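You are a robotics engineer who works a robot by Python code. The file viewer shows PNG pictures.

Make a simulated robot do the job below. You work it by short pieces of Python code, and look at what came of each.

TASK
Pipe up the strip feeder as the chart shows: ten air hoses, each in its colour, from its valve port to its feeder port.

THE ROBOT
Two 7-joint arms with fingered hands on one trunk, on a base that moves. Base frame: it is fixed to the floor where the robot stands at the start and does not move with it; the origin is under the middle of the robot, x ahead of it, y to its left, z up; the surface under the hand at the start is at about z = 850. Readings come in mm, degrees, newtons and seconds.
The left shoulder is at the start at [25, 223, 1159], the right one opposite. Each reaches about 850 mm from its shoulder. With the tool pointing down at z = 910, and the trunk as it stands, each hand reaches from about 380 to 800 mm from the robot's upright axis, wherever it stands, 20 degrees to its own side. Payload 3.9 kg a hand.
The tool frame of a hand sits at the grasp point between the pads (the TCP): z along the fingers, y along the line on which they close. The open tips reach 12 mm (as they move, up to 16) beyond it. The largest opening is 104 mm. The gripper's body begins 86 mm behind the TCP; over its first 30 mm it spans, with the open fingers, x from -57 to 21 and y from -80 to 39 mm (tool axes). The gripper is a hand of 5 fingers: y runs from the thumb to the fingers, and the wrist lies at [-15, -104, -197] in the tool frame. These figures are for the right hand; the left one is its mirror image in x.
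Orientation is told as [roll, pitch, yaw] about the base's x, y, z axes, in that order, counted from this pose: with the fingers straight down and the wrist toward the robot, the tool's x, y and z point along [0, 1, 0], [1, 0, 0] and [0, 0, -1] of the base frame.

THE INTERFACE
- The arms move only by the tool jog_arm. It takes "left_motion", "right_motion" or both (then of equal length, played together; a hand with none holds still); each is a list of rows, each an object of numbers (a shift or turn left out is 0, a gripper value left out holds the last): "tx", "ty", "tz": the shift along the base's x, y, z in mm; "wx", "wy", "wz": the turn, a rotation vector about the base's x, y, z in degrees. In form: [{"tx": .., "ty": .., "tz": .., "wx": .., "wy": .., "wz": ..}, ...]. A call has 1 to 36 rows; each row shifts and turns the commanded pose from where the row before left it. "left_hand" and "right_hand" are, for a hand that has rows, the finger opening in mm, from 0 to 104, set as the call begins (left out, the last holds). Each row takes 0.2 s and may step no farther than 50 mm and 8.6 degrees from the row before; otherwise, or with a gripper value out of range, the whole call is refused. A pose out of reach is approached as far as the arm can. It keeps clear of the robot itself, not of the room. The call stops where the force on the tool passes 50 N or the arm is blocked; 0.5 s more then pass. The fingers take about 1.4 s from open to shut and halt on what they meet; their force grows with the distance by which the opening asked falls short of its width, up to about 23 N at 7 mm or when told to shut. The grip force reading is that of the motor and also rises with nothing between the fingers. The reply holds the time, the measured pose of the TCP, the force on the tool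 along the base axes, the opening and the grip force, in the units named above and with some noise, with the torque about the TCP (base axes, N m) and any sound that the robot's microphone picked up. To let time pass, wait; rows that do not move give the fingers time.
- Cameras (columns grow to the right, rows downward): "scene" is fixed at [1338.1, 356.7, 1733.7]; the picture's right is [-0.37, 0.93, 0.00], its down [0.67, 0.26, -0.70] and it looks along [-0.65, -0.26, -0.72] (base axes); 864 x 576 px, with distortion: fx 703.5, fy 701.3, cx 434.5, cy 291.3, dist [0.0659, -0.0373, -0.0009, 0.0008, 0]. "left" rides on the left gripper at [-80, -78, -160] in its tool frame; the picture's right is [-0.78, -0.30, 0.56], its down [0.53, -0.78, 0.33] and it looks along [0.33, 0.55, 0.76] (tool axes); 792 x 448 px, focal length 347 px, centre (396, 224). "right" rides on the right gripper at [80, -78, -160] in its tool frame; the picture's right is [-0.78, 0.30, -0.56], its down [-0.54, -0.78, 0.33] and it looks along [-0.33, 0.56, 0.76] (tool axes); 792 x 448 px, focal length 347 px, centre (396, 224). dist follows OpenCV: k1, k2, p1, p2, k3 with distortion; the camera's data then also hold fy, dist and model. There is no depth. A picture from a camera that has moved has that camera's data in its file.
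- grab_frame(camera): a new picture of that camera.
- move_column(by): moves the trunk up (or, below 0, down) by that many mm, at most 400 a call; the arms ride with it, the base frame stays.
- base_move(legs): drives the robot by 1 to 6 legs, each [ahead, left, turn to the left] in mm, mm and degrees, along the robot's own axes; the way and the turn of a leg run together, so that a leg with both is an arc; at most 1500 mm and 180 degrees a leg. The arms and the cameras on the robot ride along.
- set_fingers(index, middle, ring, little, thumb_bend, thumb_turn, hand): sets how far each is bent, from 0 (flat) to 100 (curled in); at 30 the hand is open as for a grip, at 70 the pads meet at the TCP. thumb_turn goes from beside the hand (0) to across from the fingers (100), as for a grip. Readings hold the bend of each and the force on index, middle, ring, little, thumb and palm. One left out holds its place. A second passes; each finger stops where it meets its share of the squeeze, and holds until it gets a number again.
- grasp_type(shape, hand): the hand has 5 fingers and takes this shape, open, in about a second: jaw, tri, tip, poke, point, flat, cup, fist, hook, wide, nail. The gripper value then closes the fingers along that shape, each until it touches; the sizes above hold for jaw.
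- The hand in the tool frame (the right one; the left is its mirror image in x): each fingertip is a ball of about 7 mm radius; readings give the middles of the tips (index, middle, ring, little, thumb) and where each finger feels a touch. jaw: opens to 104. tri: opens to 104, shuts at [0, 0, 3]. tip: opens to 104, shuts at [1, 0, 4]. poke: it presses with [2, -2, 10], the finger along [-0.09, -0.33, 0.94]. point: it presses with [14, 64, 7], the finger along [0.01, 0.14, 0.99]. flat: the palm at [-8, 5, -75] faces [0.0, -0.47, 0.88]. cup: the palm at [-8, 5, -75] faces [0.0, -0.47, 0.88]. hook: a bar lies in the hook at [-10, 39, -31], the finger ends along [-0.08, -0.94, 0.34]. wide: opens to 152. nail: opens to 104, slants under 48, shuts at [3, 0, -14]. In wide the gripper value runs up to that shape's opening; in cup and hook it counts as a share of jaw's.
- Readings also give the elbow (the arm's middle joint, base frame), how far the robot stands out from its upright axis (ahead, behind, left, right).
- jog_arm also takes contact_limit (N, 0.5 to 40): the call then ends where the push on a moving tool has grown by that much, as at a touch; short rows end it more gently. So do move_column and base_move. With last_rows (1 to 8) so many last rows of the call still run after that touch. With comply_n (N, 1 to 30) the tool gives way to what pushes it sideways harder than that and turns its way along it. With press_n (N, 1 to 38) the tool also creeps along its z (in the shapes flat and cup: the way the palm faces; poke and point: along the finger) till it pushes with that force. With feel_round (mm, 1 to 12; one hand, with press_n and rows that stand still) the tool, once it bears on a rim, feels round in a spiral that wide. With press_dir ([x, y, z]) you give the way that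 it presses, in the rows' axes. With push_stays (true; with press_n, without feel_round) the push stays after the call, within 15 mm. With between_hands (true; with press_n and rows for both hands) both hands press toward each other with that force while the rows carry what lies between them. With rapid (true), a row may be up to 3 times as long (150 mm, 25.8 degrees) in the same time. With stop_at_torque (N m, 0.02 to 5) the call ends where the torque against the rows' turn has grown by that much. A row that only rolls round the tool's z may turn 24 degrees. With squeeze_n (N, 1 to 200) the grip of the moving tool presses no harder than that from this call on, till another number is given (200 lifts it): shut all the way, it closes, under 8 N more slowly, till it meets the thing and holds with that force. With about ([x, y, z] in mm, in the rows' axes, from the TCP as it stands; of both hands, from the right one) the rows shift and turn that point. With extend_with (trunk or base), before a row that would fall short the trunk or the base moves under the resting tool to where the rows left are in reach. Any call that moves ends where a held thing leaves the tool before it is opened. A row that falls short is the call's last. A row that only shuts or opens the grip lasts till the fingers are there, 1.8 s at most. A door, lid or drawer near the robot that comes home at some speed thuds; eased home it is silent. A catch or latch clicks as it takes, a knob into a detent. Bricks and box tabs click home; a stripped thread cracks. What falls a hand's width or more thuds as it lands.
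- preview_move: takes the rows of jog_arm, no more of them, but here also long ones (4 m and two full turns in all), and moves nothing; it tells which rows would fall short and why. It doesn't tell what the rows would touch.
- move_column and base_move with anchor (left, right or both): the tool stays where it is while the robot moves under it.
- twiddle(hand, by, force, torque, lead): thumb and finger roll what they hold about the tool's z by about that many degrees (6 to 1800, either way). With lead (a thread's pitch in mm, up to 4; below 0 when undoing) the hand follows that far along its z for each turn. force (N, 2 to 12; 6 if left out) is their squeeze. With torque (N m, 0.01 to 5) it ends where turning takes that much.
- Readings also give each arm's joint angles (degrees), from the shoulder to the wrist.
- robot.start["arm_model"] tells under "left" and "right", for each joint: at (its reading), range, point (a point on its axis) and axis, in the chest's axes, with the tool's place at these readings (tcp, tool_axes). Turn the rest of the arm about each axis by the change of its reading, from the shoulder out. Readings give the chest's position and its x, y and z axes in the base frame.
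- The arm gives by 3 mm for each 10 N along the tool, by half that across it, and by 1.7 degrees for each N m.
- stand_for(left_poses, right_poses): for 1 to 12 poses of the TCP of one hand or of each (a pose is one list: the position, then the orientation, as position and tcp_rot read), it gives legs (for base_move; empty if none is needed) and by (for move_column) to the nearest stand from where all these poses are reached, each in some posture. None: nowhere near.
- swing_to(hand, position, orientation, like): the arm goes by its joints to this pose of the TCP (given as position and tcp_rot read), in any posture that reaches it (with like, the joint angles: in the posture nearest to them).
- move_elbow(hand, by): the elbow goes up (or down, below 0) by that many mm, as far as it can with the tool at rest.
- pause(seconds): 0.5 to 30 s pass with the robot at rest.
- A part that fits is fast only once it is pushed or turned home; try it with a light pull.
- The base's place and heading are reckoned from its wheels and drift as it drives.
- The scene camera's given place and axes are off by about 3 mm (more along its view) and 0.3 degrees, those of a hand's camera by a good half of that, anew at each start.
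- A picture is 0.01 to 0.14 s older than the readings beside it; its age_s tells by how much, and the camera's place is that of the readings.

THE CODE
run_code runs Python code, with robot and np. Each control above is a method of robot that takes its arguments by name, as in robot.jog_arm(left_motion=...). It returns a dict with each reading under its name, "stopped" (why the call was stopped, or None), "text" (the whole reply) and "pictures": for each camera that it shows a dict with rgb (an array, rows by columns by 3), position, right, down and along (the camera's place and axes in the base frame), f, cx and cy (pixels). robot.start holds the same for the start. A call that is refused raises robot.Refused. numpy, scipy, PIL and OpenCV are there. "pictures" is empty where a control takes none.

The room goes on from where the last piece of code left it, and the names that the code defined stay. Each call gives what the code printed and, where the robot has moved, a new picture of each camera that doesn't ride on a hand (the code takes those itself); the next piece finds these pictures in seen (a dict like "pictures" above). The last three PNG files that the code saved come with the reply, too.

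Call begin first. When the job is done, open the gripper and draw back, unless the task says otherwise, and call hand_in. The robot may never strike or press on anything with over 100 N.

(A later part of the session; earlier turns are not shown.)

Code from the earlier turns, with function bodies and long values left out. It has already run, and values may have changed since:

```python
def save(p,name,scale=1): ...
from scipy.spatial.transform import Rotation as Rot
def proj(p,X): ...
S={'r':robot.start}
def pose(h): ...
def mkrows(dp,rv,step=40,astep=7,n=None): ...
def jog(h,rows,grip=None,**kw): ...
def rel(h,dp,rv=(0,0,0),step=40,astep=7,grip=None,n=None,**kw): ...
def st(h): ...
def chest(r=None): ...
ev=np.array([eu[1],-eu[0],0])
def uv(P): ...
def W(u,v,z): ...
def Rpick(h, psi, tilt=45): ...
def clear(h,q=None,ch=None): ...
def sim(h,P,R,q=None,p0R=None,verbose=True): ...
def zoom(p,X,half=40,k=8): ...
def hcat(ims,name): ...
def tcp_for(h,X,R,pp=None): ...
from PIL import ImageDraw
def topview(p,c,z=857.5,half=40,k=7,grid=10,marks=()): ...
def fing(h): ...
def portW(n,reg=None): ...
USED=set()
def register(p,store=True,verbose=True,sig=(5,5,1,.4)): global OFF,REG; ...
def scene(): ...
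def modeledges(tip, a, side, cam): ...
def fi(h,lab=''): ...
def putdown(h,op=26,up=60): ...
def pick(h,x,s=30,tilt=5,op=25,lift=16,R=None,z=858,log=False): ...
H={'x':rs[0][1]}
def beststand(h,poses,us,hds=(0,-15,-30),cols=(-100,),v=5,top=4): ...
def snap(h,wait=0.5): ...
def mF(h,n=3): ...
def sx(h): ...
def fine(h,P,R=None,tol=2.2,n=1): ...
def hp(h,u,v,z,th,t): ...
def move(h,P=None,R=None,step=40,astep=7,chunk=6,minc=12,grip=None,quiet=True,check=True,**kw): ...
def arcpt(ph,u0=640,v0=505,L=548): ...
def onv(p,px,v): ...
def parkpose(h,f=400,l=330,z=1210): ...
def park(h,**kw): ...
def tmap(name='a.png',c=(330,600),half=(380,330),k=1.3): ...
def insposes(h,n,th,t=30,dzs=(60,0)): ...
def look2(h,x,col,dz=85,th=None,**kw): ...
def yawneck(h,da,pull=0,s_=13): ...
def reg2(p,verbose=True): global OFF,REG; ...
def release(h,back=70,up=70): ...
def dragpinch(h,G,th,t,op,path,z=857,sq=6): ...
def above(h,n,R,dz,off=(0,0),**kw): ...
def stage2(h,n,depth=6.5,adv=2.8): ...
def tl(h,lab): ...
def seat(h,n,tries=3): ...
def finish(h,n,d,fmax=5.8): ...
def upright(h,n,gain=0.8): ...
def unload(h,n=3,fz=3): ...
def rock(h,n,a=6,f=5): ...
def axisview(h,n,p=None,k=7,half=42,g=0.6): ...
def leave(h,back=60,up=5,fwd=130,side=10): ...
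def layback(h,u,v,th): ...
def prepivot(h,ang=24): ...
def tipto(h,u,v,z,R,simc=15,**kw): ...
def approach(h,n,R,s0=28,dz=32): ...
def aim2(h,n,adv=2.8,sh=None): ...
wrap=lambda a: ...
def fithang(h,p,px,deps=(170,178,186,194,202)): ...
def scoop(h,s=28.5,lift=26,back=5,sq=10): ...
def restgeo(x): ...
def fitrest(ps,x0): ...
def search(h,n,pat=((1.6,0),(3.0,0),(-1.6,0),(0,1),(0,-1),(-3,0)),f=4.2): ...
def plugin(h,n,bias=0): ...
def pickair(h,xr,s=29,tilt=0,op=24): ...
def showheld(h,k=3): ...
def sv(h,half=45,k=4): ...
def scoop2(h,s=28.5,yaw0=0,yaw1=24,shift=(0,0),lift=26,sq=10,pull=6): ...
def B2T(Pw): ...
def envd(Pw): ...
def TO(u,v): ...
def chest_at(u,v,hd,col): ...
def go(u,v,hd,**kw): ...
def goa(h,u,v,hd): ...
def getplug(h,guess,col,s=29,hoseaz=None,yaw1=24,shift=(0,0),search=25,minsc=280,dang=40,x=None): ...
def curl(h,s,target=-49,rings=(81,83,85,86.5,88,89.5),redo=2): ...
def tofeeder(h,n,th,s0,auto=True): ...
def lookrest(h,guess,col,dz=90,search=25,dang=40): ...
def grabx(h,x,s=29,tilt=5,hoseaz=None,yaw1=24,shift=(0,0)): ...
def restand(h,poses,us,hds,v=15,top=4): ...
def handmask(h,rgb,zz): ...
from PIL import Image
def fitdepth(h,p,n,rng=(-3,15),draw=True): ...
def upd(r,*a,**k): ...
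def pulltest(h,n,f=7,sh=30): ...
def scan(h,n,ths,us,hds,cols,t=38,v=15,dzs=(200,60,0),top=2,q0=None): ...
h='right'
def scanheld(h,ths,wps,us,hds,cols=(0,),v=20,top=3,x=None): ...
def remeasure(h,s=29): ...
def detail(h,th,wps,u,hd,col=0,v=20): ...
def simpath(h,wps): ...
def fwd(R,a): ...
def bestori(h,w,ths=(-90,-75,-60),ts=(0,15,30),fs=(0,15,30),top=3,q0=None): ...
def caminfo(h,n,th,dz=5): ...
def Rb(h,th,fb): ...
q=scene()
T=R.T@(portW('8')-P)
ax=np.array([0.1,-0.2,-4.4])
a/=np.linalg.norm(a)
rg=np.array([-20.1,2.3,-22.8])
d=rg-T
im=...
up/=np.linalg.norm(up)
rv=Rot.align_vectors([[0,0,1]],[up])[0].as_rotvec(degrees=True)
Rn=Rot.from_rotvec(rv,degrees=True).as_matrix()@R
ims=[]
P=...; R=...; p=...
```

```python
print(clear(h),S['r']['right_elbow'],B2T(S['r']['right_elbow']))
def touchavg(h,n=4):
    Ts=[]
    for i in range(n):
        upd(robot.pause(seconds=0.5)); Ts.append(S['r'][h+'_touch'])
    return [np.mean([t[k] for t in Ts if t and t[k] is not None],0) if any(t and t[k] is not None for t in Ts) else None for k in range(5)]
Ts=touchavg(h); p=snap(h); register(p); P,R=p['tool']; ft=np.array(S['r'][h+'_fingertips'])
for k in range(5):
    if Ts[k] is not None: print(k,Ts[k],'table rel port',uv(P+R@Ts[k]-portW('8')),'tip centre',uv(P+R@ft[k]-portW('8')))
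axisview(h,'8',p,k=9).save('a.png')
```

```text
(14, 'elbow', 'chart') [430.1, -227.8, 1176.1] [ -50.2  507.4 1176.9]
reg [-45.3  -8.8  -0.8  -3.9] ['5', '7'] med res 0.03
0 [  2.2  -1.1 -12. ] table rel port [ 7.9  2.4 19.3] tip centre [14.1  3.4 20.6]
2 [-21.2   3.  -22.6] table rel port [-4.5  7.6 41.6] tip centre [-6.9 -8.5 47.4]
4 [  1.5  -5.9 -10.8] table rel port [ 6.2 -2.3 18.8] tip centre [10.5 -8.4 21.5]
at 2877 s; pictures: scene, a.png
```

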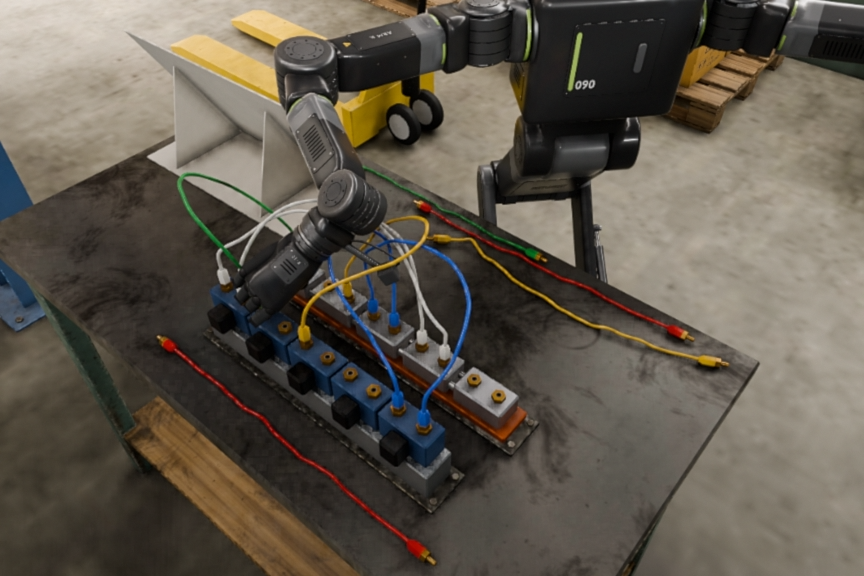

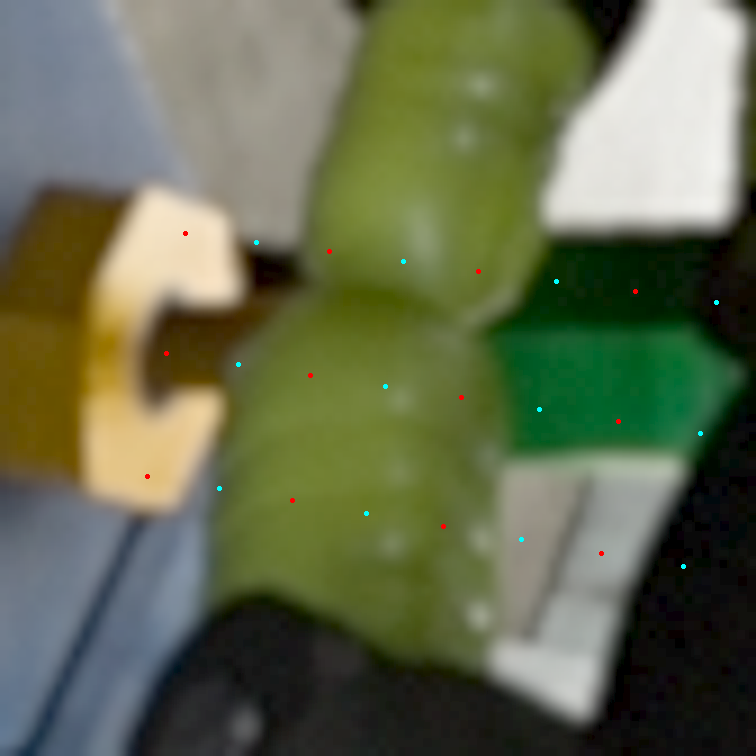

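```python
ims=[]
for d_ in ((0,-2,-0.5),(0,-1.5,-1.5),(0,0,-1.5)):
    r=jog(h,mkrows(W(*d_),(0,0,0),n=1)+[{}]*3); F=np.array(r[h+'_mean force'])-H['F0']; print(uv(F),r[h+'_finger forces'])
    ims.append(axisview(h,'8',k=5))
    if r['stopped'] or F[2]>5.5: break
hcat(ims,'a.png')
```

```text
STOPPED: stopped in row 3 (right hand): the held thing left the tool; the commanded pose is now the measured one
[1.7 1.5 0.9] [4.4, 0.1, 1.1, 0.0, 0.0, 0.1]
at 2879 s; pictures: scene, a.png
```

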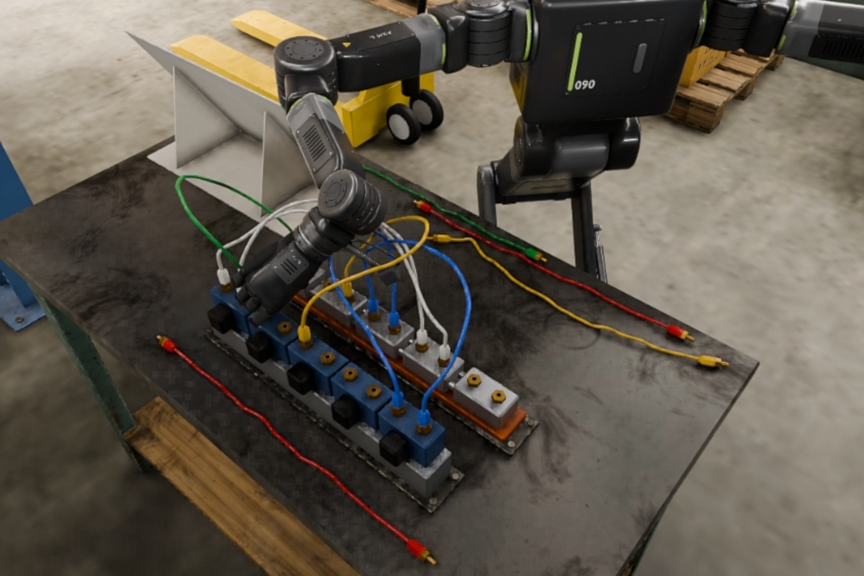

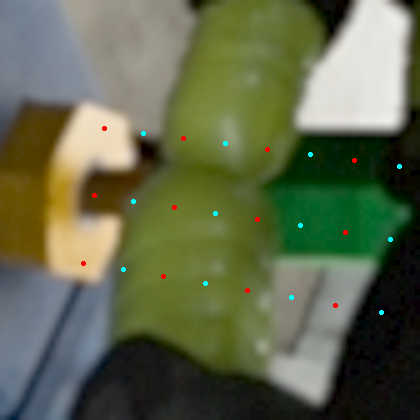

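```python
p=snap(h); ims=[axisview(h,'6',p,k=4,half=52)]
for d_ in ((-0.7,-1,-1),(0,0,-1.5),(0,0,-1.5)):
    r=jog(h,mkrows(W(*d_),(0,0,0),n=1)+[{}]*3); F=np.array(r[h+'_mean force'])-H['F0']; print(uv(F),r[h+'_finger forces'],r[h+'_touch'])
    ims.append(axisview(h,'8',k=5))
    if r['stopped'] or np.linalg.norm(F)>6: break
hcat(ims,'a.png')
```

```text
[2.2 0.7 1.6] [5.5, 0.1, 1.2, 0.0, 0.0, 0.0] [[2.1, 0.2, -12.1], None, [-20.1, 2.3, -22.2], None, None]
[1.8 0.4 2.8] [5.5, 0.0, 0.8, 0.0, 0.0, 0.0] [[2.0, -0.8, -13.5], None, [-19.9, 2.4, -22.8], None, None]
[2.1 0.2 3.1] [5.3, 0.1, 2.3, 0.0, 0.0, 0.0] [[2.2, -0.4, -12.6], None, [-21.3, 4.4, -23.1], None, None]
at 2886 s; pictures: scene, a.png
```

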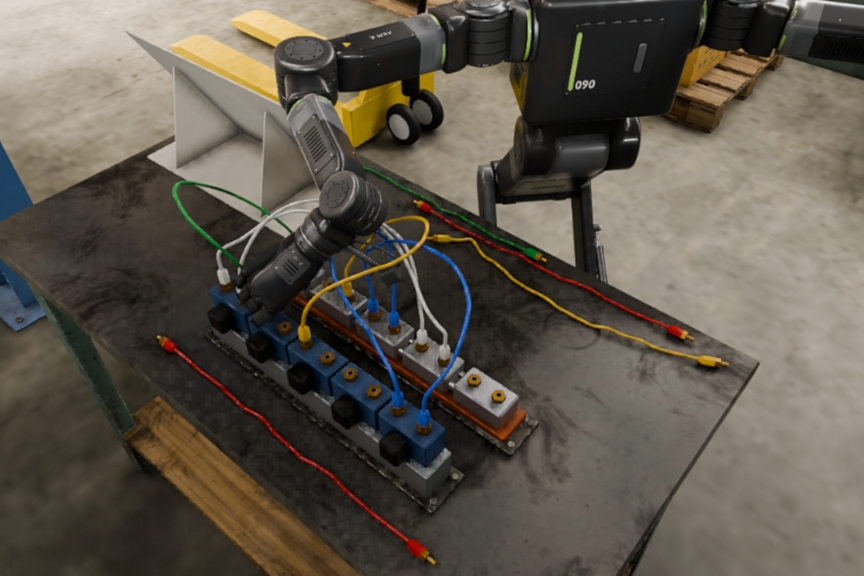

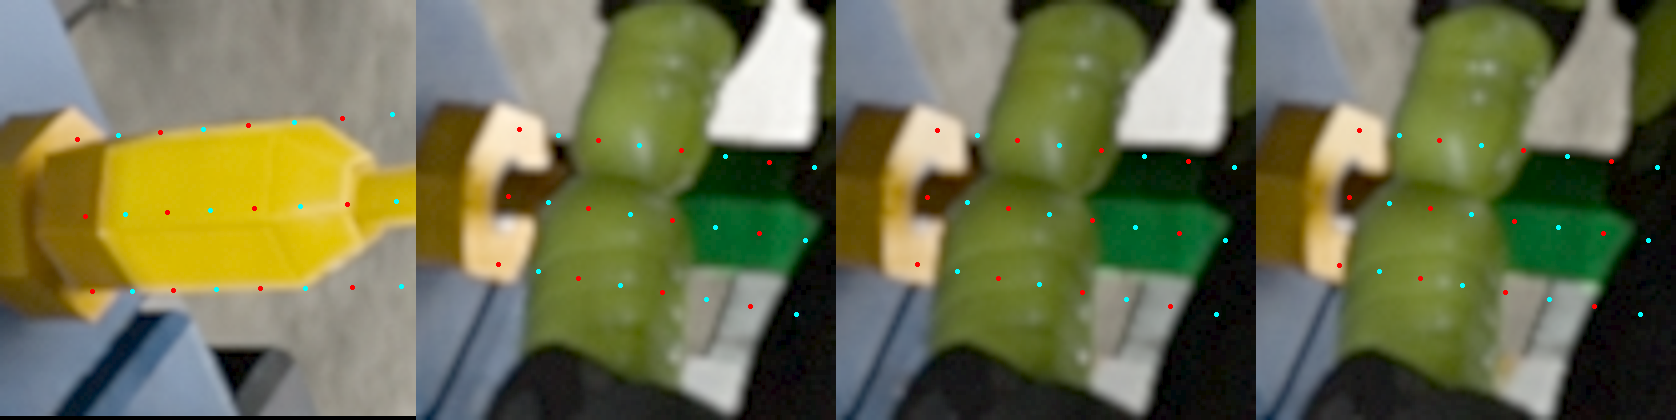

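```python
upd(robot.set_fingers(hand=h,ring=80,little=80)); print(S['r'][h+'_finger forces'],S['r'][h+'_bend'])
r=jog(h,mkrows(W(2.0,0.8,0),(0,0,0),n=1)+[{}]*3); F=np.array(r[h+'_mean force'])-H['F0']; print(uv(F),r[h+'_finger forces'])
a1=axisview(h,'8',k=5)
upd(robot.set_fingers(hand=h,ring=77,little=77)); print(S['r'][h+'_finger forces'],S['r'][h+'_bend'])
a2=axisview(h,'8',k=5); hcat([a1,a2],'a.png'); fi(h)
```

```text
[7.0, 0.0, 3.4, 0.0, 0.1, 0.0] [78.0, 100.0, 81.0, 80.0, 100.0, 100.0]
[-0.2 -0.9  2.1] [0.0, 0.0, 3.6, 0.0, 0.1, 0.0]
[0.0, 0.0, 0.0, 0.0, 0.0, 0.0] [78.0, 100.0, 77.0, 77.0, 100.0, 100.0]
 [78.0, 100.0, 77.0, 77.0, 100.0, 100.0] idx [  6.1   1.5 -16.6] mid [ -7.4  -2.2 -58.9] th [  3.8 -11.6 -15.7] ff [0.1, 0.0, 0.1, 0.0, 0.0, 0.1] None None
at 2895 s; pictures: scene, a.png
```

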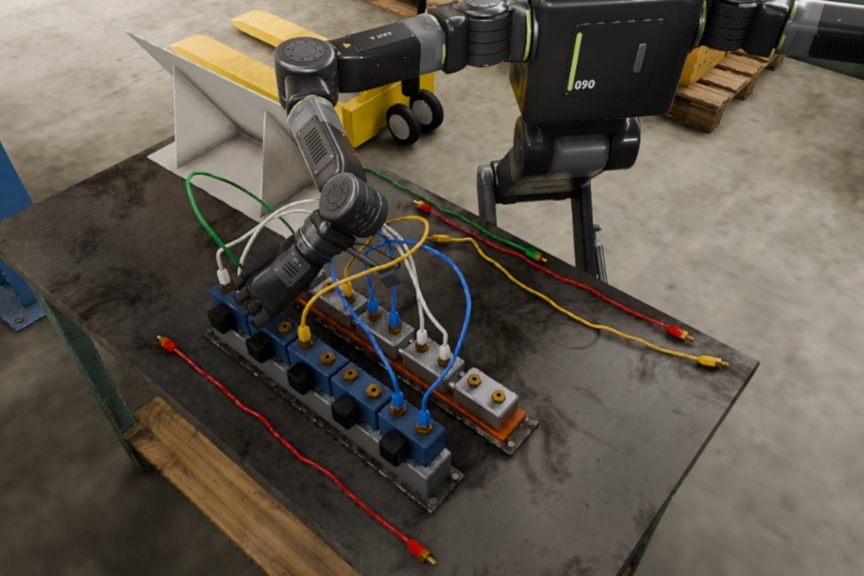

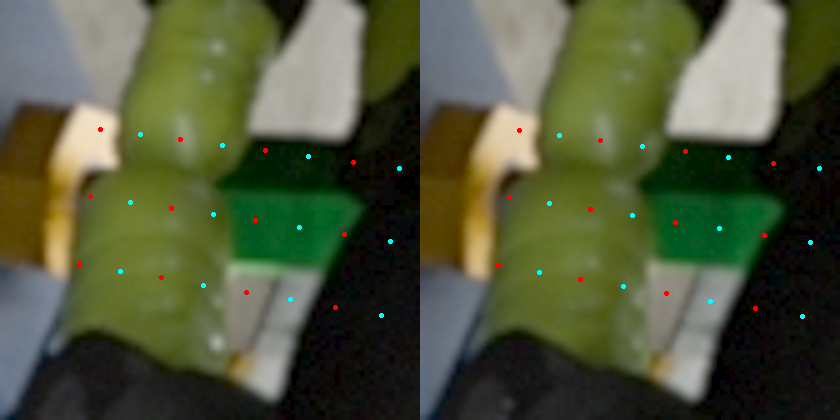

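```python
jog(h,mkrows(W(1.5,0,0),(0,0,0),n=1)+[{}])
d2,im=stage2(h,'8',8); im.resize((600,600)).save('a.png'); fi(h); save(snap(h),'b.png'); print(clear(h))
```

```text
8 depth 4.3 lean -2.7 score 206
pinch error [-0.1 -0.4 -5.8]
 [58.0, 100.0, 77.0, 77.0, 53.0, 98.0] idx [ 6.4 22.2  3.4] mid [ -7.4  -2.2 -58.9] th [  4.5 -31.3   3.1] ff [0.0, 0.0, 0.0, 0.1, 0.1, 0.1] None None
(15, 'elbow', 'chart')
at 2905 s; pictures: scene, a.png, b.png
```

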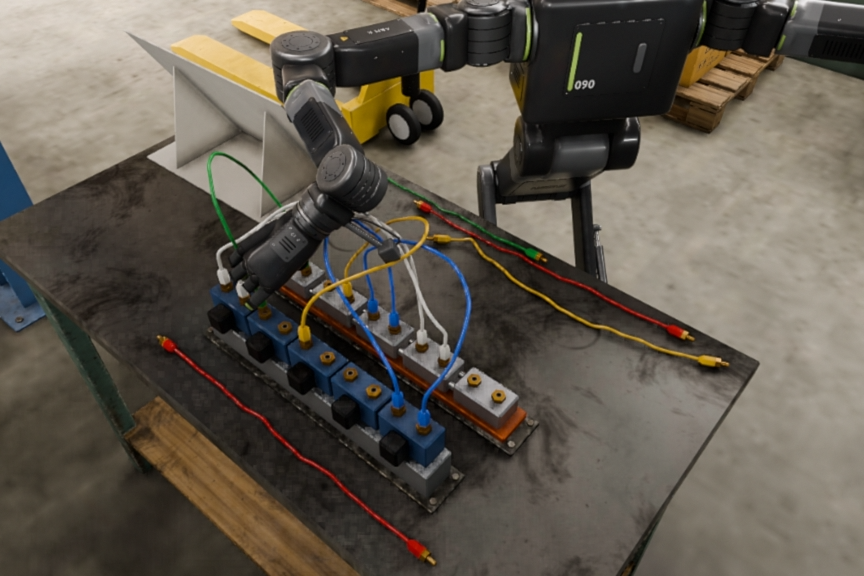

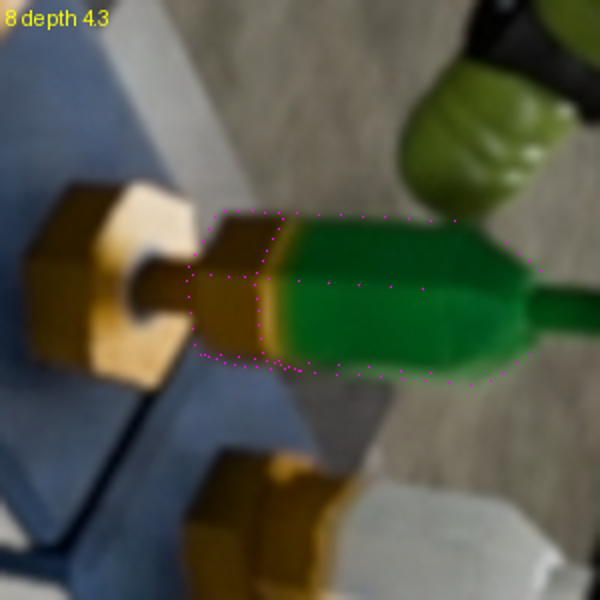

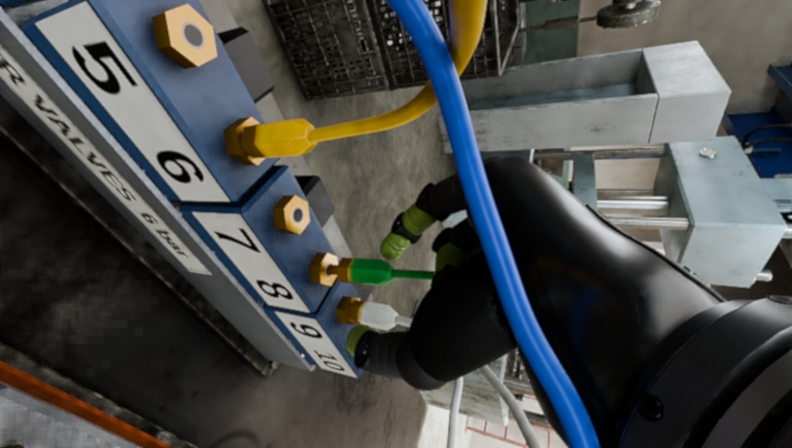

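```python
upd(robot.move_elbow(hand=h,by=35)); print(clear(h),S['r']['right_elbow']); st(h)
d,im=aim2(h,'8',3.3)
if d>3:
    ok,d3,im=seat(h,'8'); print(ok,d3)
im.resize((600,600)).save('a.png'); fi(h); save(snap(h),'b.png'); print(clear(h))
```

```text
(42, 'elbow', 'chart') [423.1, -230.7, 1209.8]
right t 2906.0 pos [744.3, -175.6, 1012.7] rot [-35.9, -0.2, -13.7] F [0.3, -0.1, -0.2] T [0.04, -0.01, 0.02] w 41.0 gf 0.2 ff [0.0, 0.0, 0.1, 0.0, 0.0, 0.0] q [115.5, 69.9, -117.9, 87.5, -131.7, 87.6, -134.5]
8 depth 4.3 lean -2.5 score 217
pinch error [ 0.4 -0.8  1. ]
closed 22.5 [13.2, 0.1, 0.0, 0.1, 15.7, 0.1]
push 7/1 9/2 12/2 6/1 dz -13.6 False
8 depth 8.5 lean -0.8 score 191
8 depth 8.3 lean -1.1 score 192
pinch error [-2.3 -0.3 -9.2]
8 depth 9.4 lean 0.1 score 192
pinch error [-0.6 -0.8  0.7]
closed 18.6 [11.5, 0.1, 0.0, 0.1, 12.6, 0.1]
   [sound] ['heard: snap']
['heard: snap']
push 9/2 14/1 18/1 17/2 dz -5.5 True
8 depth 13.6 lean -1.5 score 210
True 13.604689425590255
 [56.0, 100.0, 77.0, 77.0, 54.0, 99.0] idx [ 6.  24.9  4.1] mid [ -7.4  -2.2 -58.9] th [  3.4 -28.7   3.2] ff [0.0, 0.0, 0.1, 0.0, 0.1, 0.0] None None
(43, 'elbow', 'chart')
at 2934 s; pictures: scene, a.png, b.png
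```

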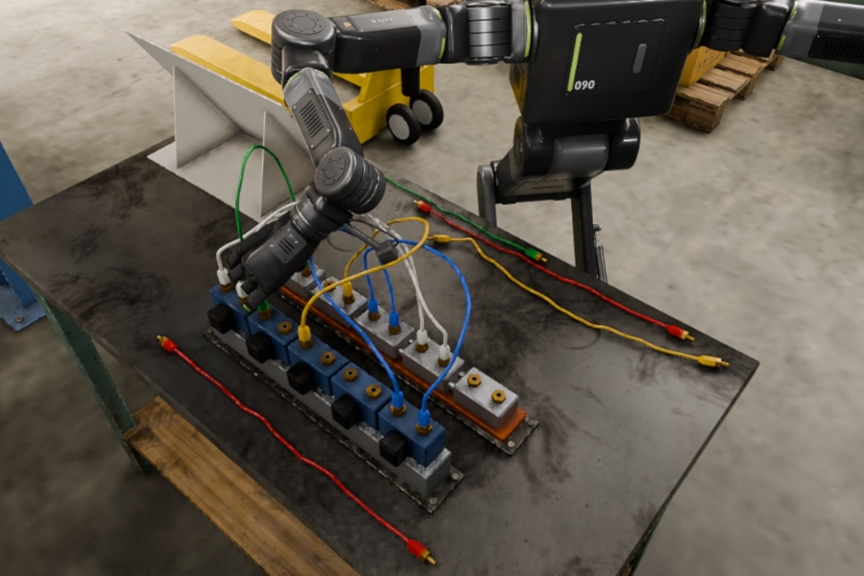

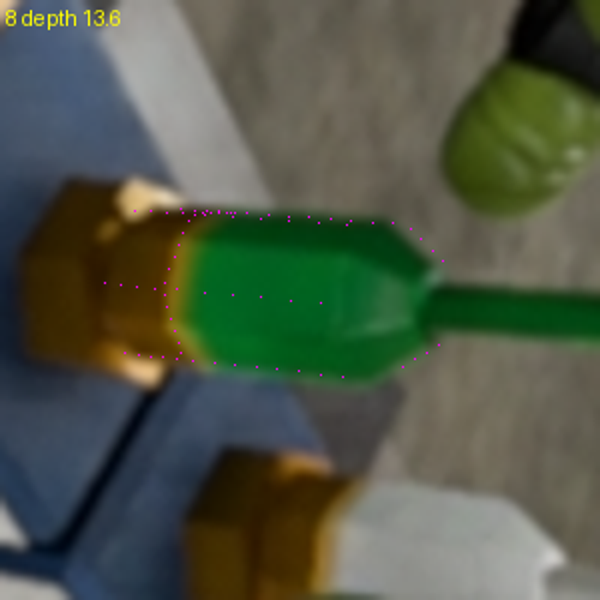

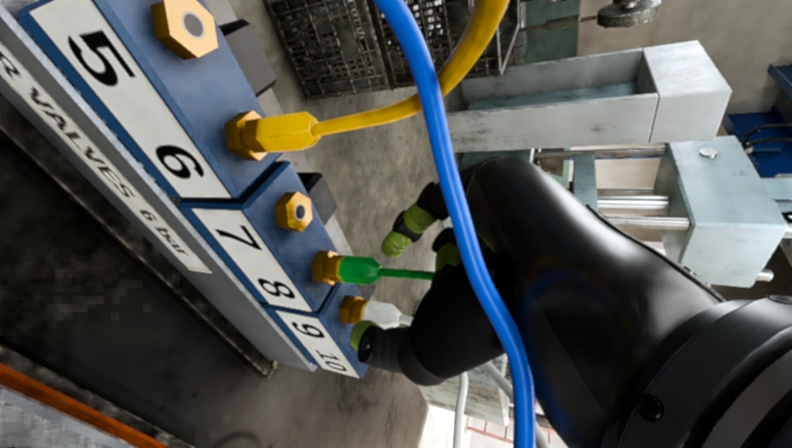

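```python
release(h,back=30,up=40); st(h); fi(h); save(snap(h),'a.png'); q=scene(); zoom(q,portW('6')+[0,0,130],130,3)[0].save('b.png')
```

```text
right t 2939.8 pos [750.4, -150.5, 1094.4] rot [-35.6, -0.1, -13.8] F [-0.6, 0.1, 0.7] T [0.02, -0.01, -0.01] w 39.4 gf 0.0 ff [0.0, 0.1, 0.0, 0.0, 0.0, 0.1] q [122.8, 64.5, -115.2, 83.5, -127.6, 94.8, -141.1]
 [56.0, 100.0, 50.0, 50.0, 55.0, 99.0] idx [ 6.  24.9  4.1] mid [ -7.4  -2.2 -58.9] th [  3.4 -28.7   3.2] ff [0.0, 0.1, 0.0, 0.0, 0.0, 0.1] None None
at 2940 s; pictures: scene, a.png, b.png
```

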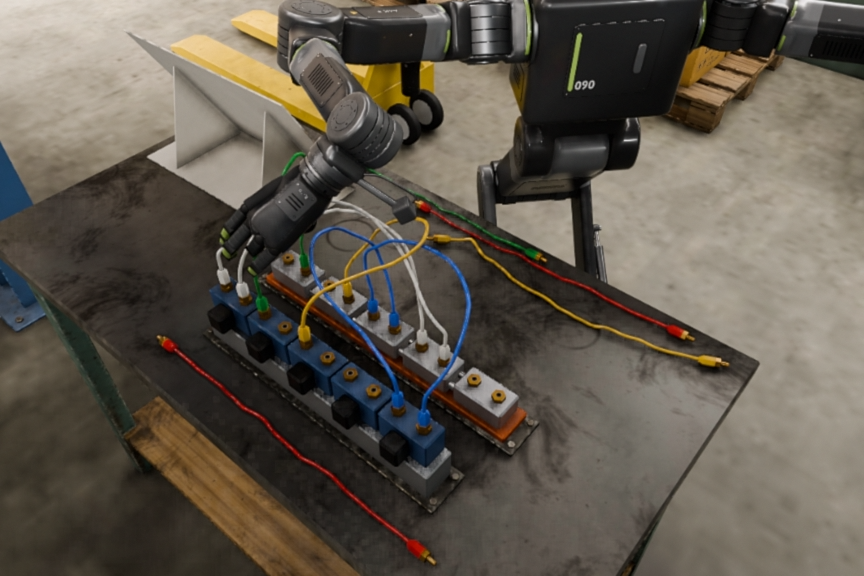

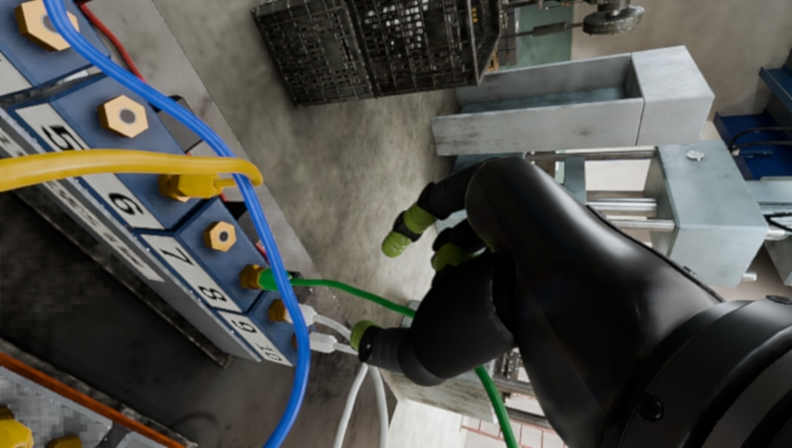

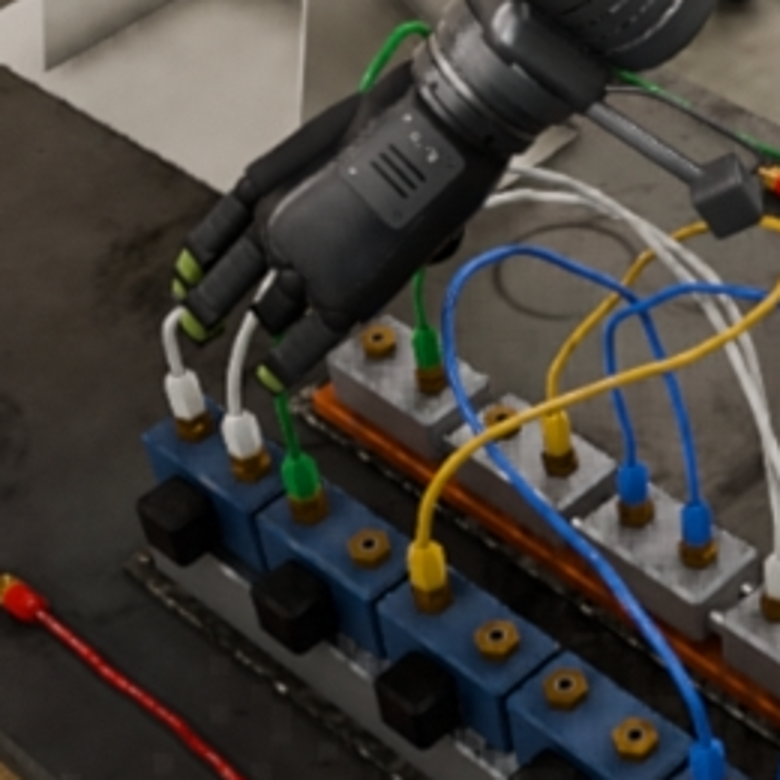

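```python
r=rel(h,W(15,10,40),step=10,contact_limit=4); r=upd(robot.move_column(by=100,contact_limit=4)); print(r['stopped']); st(h); save(snap(h),'b.png')
upd(robot.grasp_type(shape='nail',hand=h)); park(h,z=1400); tmap(c=(130,560),half=(560,330),k=1.0); print(sorted(USED))
```

```text
None
right t 2949.3 pos [766.3, -138.2, 1232.8] rot [-35.7, -0.1, -13.8] F [-0.3, -0.4, 0.2] T [0.03, -0.02, 0.0] w 39.4 gf 0.1 ff [0.0, 0.0, 0.0, 0.0, 0.0, 0.0] q [112.0, 58.7, -99.5, 73.1, -132.2, 98.5, -149.0]
['1', '10', '2', '6', '8', '9', 'C', 'D', 'E', 'F', 'G', 'J']
at 2955 s; pictures: scene, b.png, a.png
```

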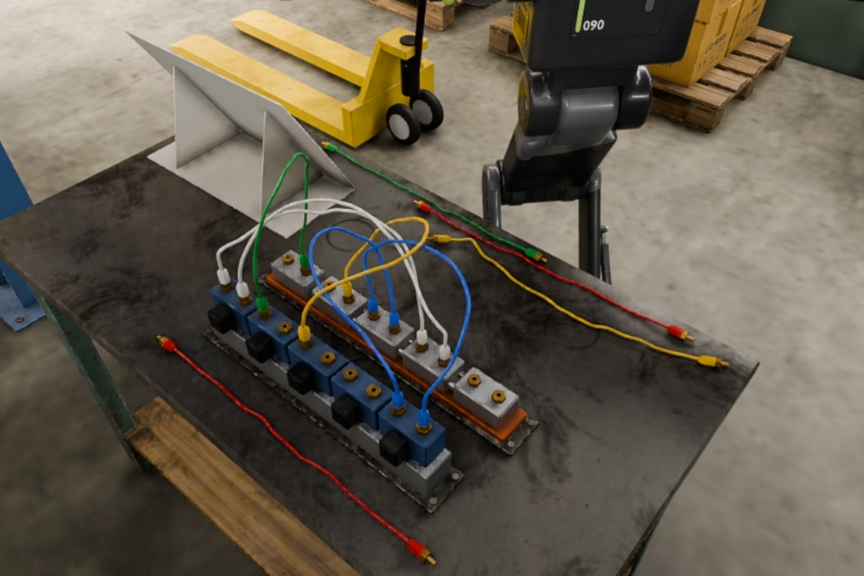

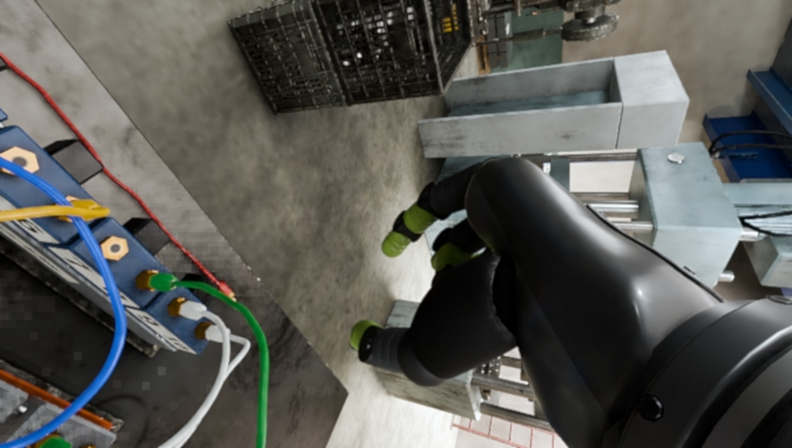

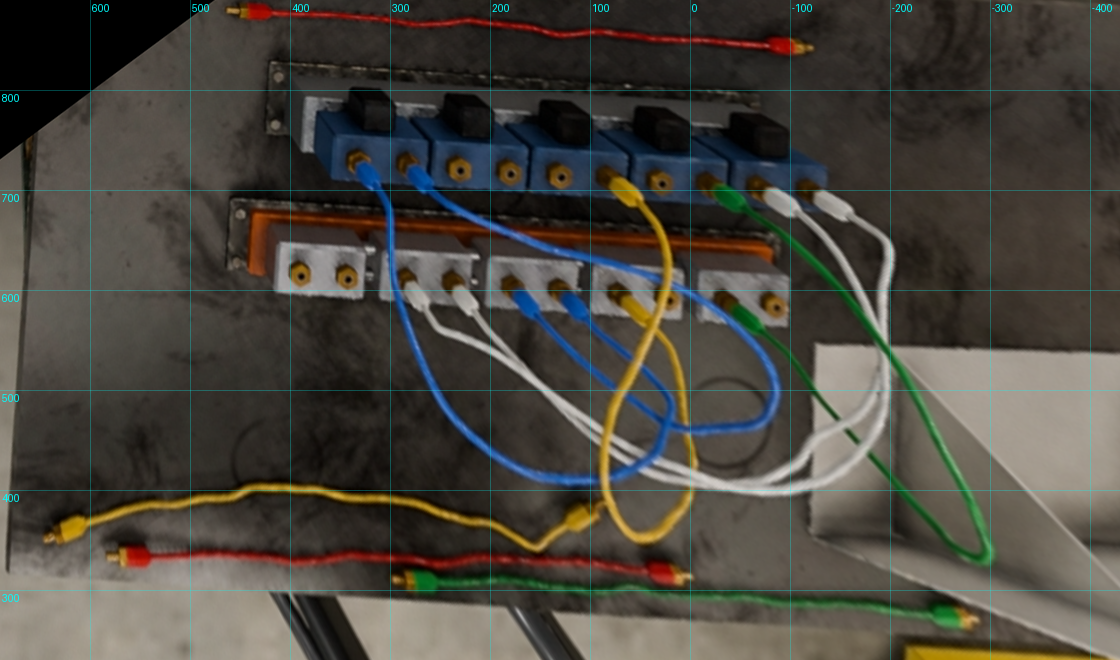

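```python
h='right'; print(B2T(W(298,310,857)),B2T(W(-287,268,857)))
poses=[hp(h,270,310,950,-92,5),hp(h,270,310,858,-92,5),hp(h,400,470,880,-105,5)]
for v_ in (15,-60,-130):
    print(v_); beststand(h,poses,(200,280,360,440),(0,15,30,45),cols=(-100,0),v=v_,top=3)
poses=[hp('left',-70,295,950,88,5),hp('left',-70,295,858,88,5),hp('left',-70,295,895,112,0)]
for v_ in (15,-60,-130):
    print('L',v_); beststand('left',poses,(-160,-80,0,80,160),(0,-15,-30),cols=(-100,0),v=v_,top=3)
```

```text
[316.6 311.9 859.1] [-269.9  310.   859.1]
15
(np.float64(10.8), 200, 15, -100, array([ 119.,  -12., -108.,   80.,  -99.,   92.,  -66.]))
(np.float64(9.4), 200, 15, 0, array([  94.,  -14., -111.,   70., -115.,   89.,  -68.]))
(np.float64(8.3), 200, 30, 0, array([  99.,    3., -116.,   85., -110.,   90.,  -55.]))
-60
(np.float64(13.6), 200, 30, 0, array([  96.,    7., -113.,   74., -115.,   86.,  -68.]))
(np.float64(12.6), 200, 15, -100, array([ 114.,  -10., -107.,   67., -105.,   89.,  -78.]))
(np.float64(10.8), 360, 0, 0, array([  95.,   -3., -110.,   78., -121.,   79.,  -81.]))
-130
(np.float64(21.5), 200, 30, 0, array([  92.,    6., -110.,   58., -117.,   81.,  -81.]))
(np.float64(21.1), 280, 15, 0, array([  92.,   -1., -109.,   59., -119.,   78.,  -87.]))
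(np.float64(18.2), 440, 0, 0, array([  93.,    7., -109.,   73., -123.,   72.,  -93.]))
L 15
(np.float64(15.0), 0, 0, 0, array([ 101.,   -8., -110.,  117.,   69., -100.,  152.]))
(np.float64(14.0), 0, 0, -100, array([ 134.,   -9., -102.,  122.,   94.,  -91.,  152.]))
(np.float64(13.5), 80, -15, 0, array([ 103.,   -9., -112.,  109.,   78.,  -99.,  158.]))
L -60
(np.float64(20.4), 80, -15, -100, array([ 129.,   -3., -109.,  108.,   92.,  -94.,  146.]))
(np.float64(20.1), 0, 0, -100, array([ 128.,   -3., -105.,  113.,   85.,  -92.,  139.]))
(np.float64(19.6), 160, -30, -100, array([ 129.,    0., -113.,  103.,   97.,  -95.,  150.]))
L -130
(np.float64(22.3), -80, 0, -100, array([ 122.,   15., -106.,  115.,   75.,  -93.,  125.]))
(np.float64(22.3), 0, 0, -100, array([ 122.,    0., -105.,  103.,   79.,  -93.,  126.]))
(np.float64(20.1), 80, -15, -100, array([ 123.,    3., -109.,  100.,   84.,  -95.,  134.]))
at 2955 s; pictures: none, as the robot has not moved
```

```python
go(240,-110,25)
r=upd(robot.move_column(by=-(chest()[0][2]-1157))); print(r['stopped'],chest()[0]); print(clear('right'),clear('left'))
x,xr=lookrest(h,(298,310,88),'green'); save(S['lastp'],'b.png')
```

```text
drive clearance (147, 'right', 'upper', 'chart') (147, 'right', 'upper', 'chart')
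base u,v [ 252.1 -119.3] head 3.4
None [ -50.4  272.3 1156.7]
(229, 'elbow', 'chart') (465, 'elbow', 'table')
[(221, [301.0, 312.0, 83.0, 12.0, 10.0]), (221, [301.0, 312.0, 83.0, 12.0, 10.0]), (221, [301.0, 312.0, 83.0, 12.0, 10.0])]
flat [301.2 311.1  86. ] 707 rest [300.6 311.7  83.   11.8  10.2]
at 2968 s; pictures: scene, a.png, b.png
```

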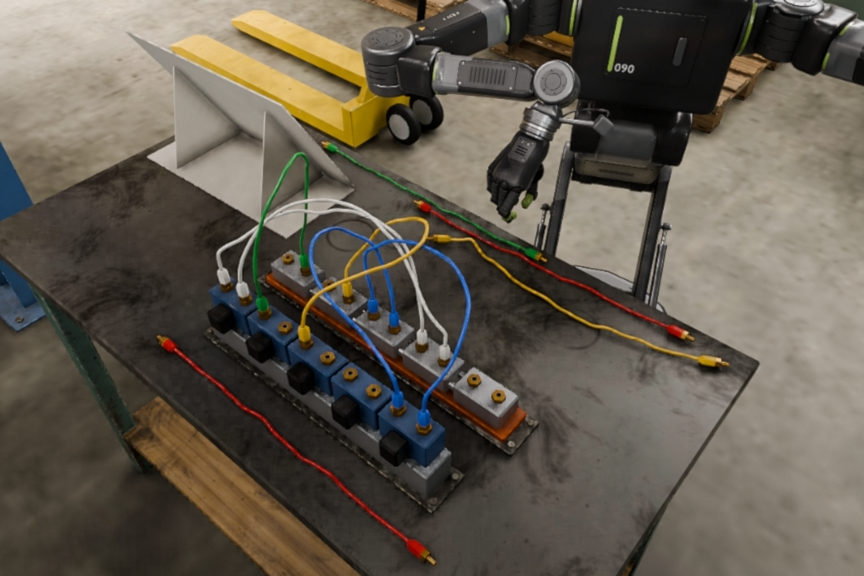

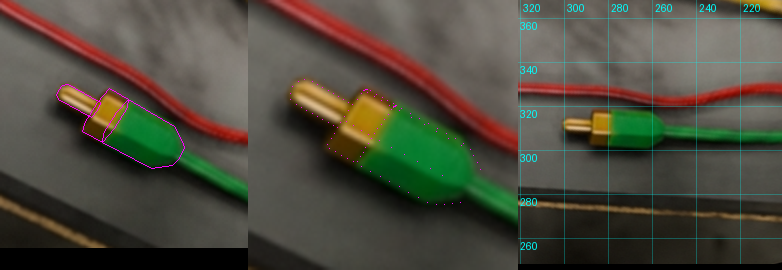

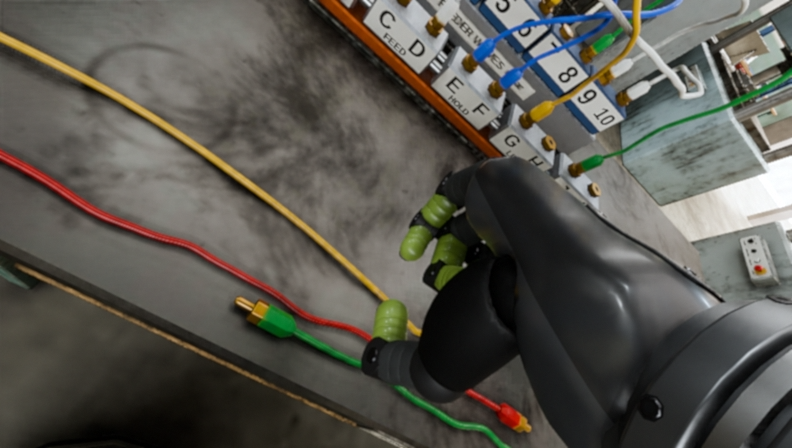

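```python
R=Rpick(h,-96,3); G=W(205,298.5,858)
jog(h,[{}]*2,grip=25,squeeze_n=200)
move(h,tcp_for(h,G+[0,0,30],R),R); fine(h,tcp_for(h,G+[0,0,14],R),R)
p=snap(h); P,Rc=p['tool']; ft=np.array(S['r'][h+'_fingertips']); print('idx',uv(P+Rc@ft[0]),'th',uv(P+Rc@ft[4]))
topview(p,(240,315),853,70,5,grid=20).save('a.png')
```

```text
idx [203.9 317.8 869.4] th [208.3 277.5 871.2]
at 2971 s; pictures: scene, a.png
```

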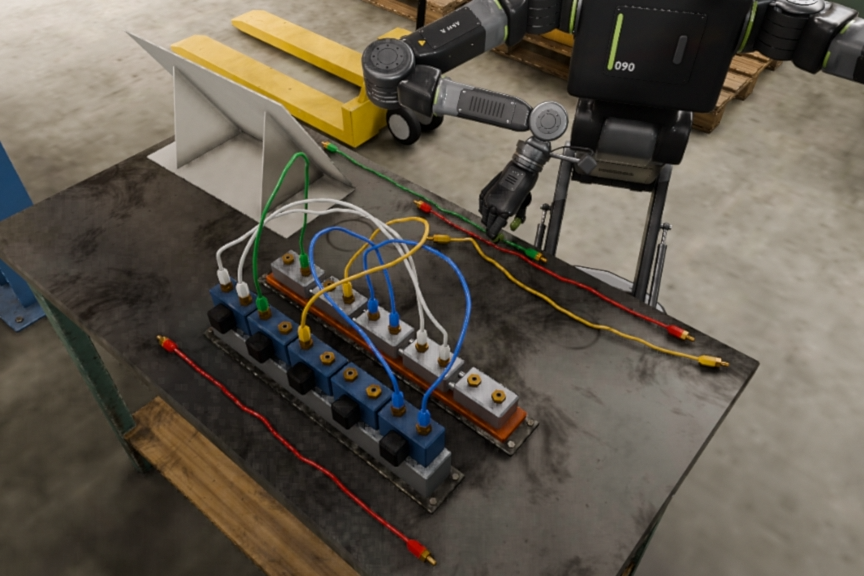

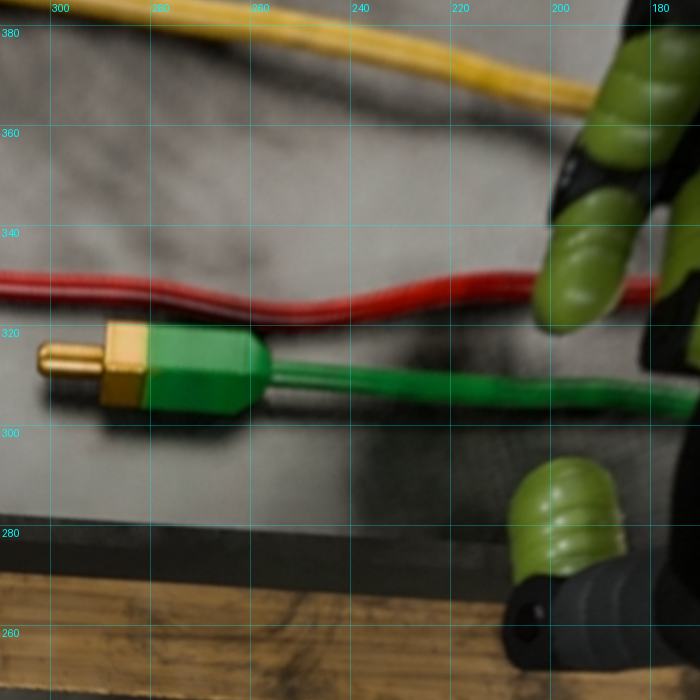

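```python
r=rel(h,W(0,-0.5,-18),step=2.5,contact_limit=2); st(h); rel(h,(0,0,1.0),step=2); fing(h)
P,Rc=pose(h); print('idx',uv(P+Rc@np.array(S['r'][h+'_fingertips'][0])))
r=rel(h,W(5,15,0),step=4,contact_limit=4); r=rel(h,W(62,1,0),step=6,contact_limit=4); st(h)
p=snap(h); topview(p,(280,315),853,70,5,grid=20).save('a.png')
rel(h,(0,0,45),step=10); p=snap(h); topview(p,(280,315),853,70,5,grid=20).save('b.png')
```

```text
STOPPED: stopped in row 8 (right hand): the force on the tool changed by as much as was asked; the commanded pose now lies on the row's line, as far along as the tool got
right t 2973.1 pos [345.8, 99.2, 843.4] rot [-2.9, -0.1, -24.6] F [-0.6, 0.6, 1.0] T [-0.02, -0.05, 0.01] w 25.3 gf 0.1 ff [0.1, 0.1, 0.0, 0.0, 0.0, 0.0] q [75.7, 47.5, -97.5, 134.1, -145.0, 102.8, -66.3]
  idx [  1.2  20.  -13.2] mid [ -9.1  -2.4 -47.8] thumb [  2.  -20.2 -15.2] touch None ff [0.0, 0.0, 0.0, 0.0, 0.1, 0.0] w 24.6 F [-1.0, -0.3, 0.3] pos [202.5 297.7 843.9]
idx [202.2 317.7 857.1]
right t 2977.9 pos [383.3, 157.9, 844.7] rot [-2.9, -0.1, -24.6] F [0.3, 0.0, 1.1] T [0.01, -0.03, -0.01] w 24.8 gf 0.1 ff [0.1, 0.1, 0.0, 0.0, 0.1, 0.1] q [82.6, 34.6, -101.8, 122.8, -138.3, 100.5, -62.5]
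at 2980 s; pictures: scene, a.png, b.png
```

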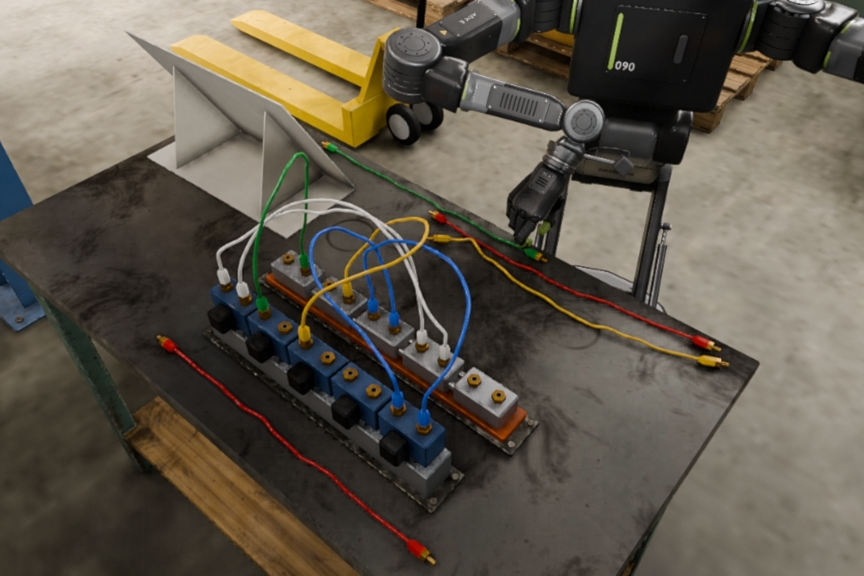

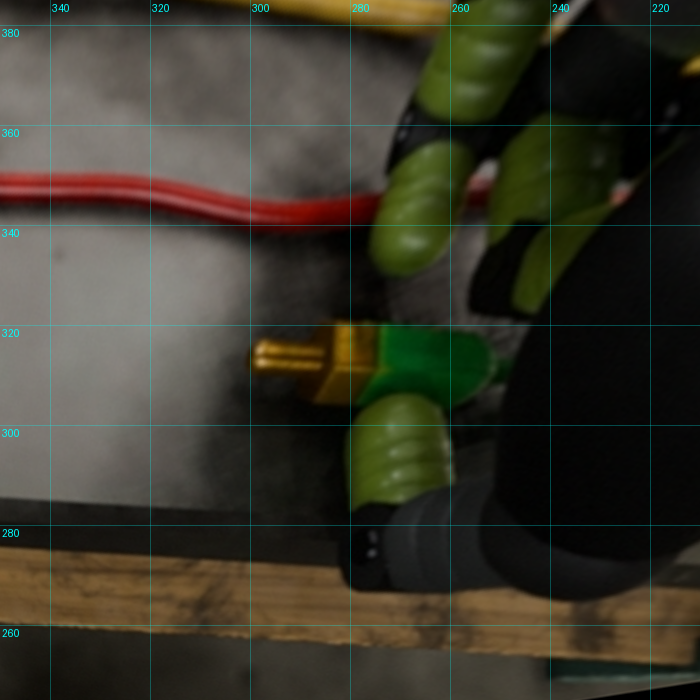

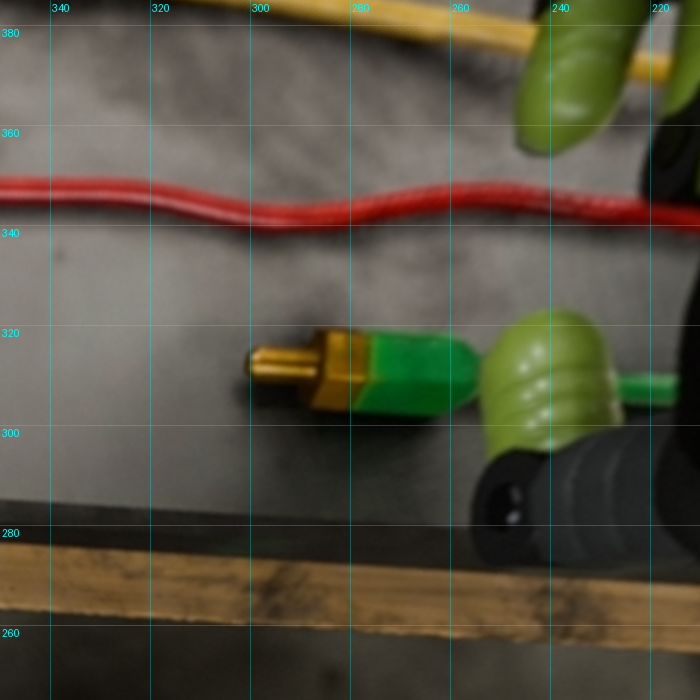

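```python
ok=pick(h,(300.6,312,84),s=29,tilt=2,op=23,lift=16); print(ok)
if ok:
    for (u_,v_,z_,th) in ((340,325,885,-96),(400,400,885,-105),(430,475,880,-108)):
        R=Rpick(h,th,2); move(h,tcp_for(h,W(u_,v_,z_),R),R,step=15,astep=5)
    fing(h); putdown(h,up=60)
tmap(c=(200,450),half=(480,220),k=1.1)
```

```text
idx [  4.3  10.4 -14.5] mid [ -9.3  -2.1 -59.1] thumb [  3.1 -12.1 -16.1] touch [[2.9, 6.8, -14.0], None, None, None, [2.9, -7.5, -15.0]] ff [18.9, 0.0, 0.0, 0.0, 18.8, 0.0] w 8.2 F [-0.9, -0.5, -0.7] pos [267.6 309.2 857.6]
True
  idx [  4.3  10.4 -14.5] mid [ -9.3  -2.1 -59.1] thumb [  4.  -13.  -15.1] touch [[4.9, 5.3, -14.1], None, None, None, [5.0, -7.6, -13.6]] ff [19.8, 0.0, 0.0, 0.0, 19.8, 0.1] w 8.3 F [0.2, -0.4, 0.0] pos [428.7 473.7 863.2]
STOPPED: stopped in row 8 (right hand): the force on the tool changed by as much as was asked; the commanded pose now lies on the row's line, as far along as the tool got
at 3001 s; pictures: scene, a.png
```

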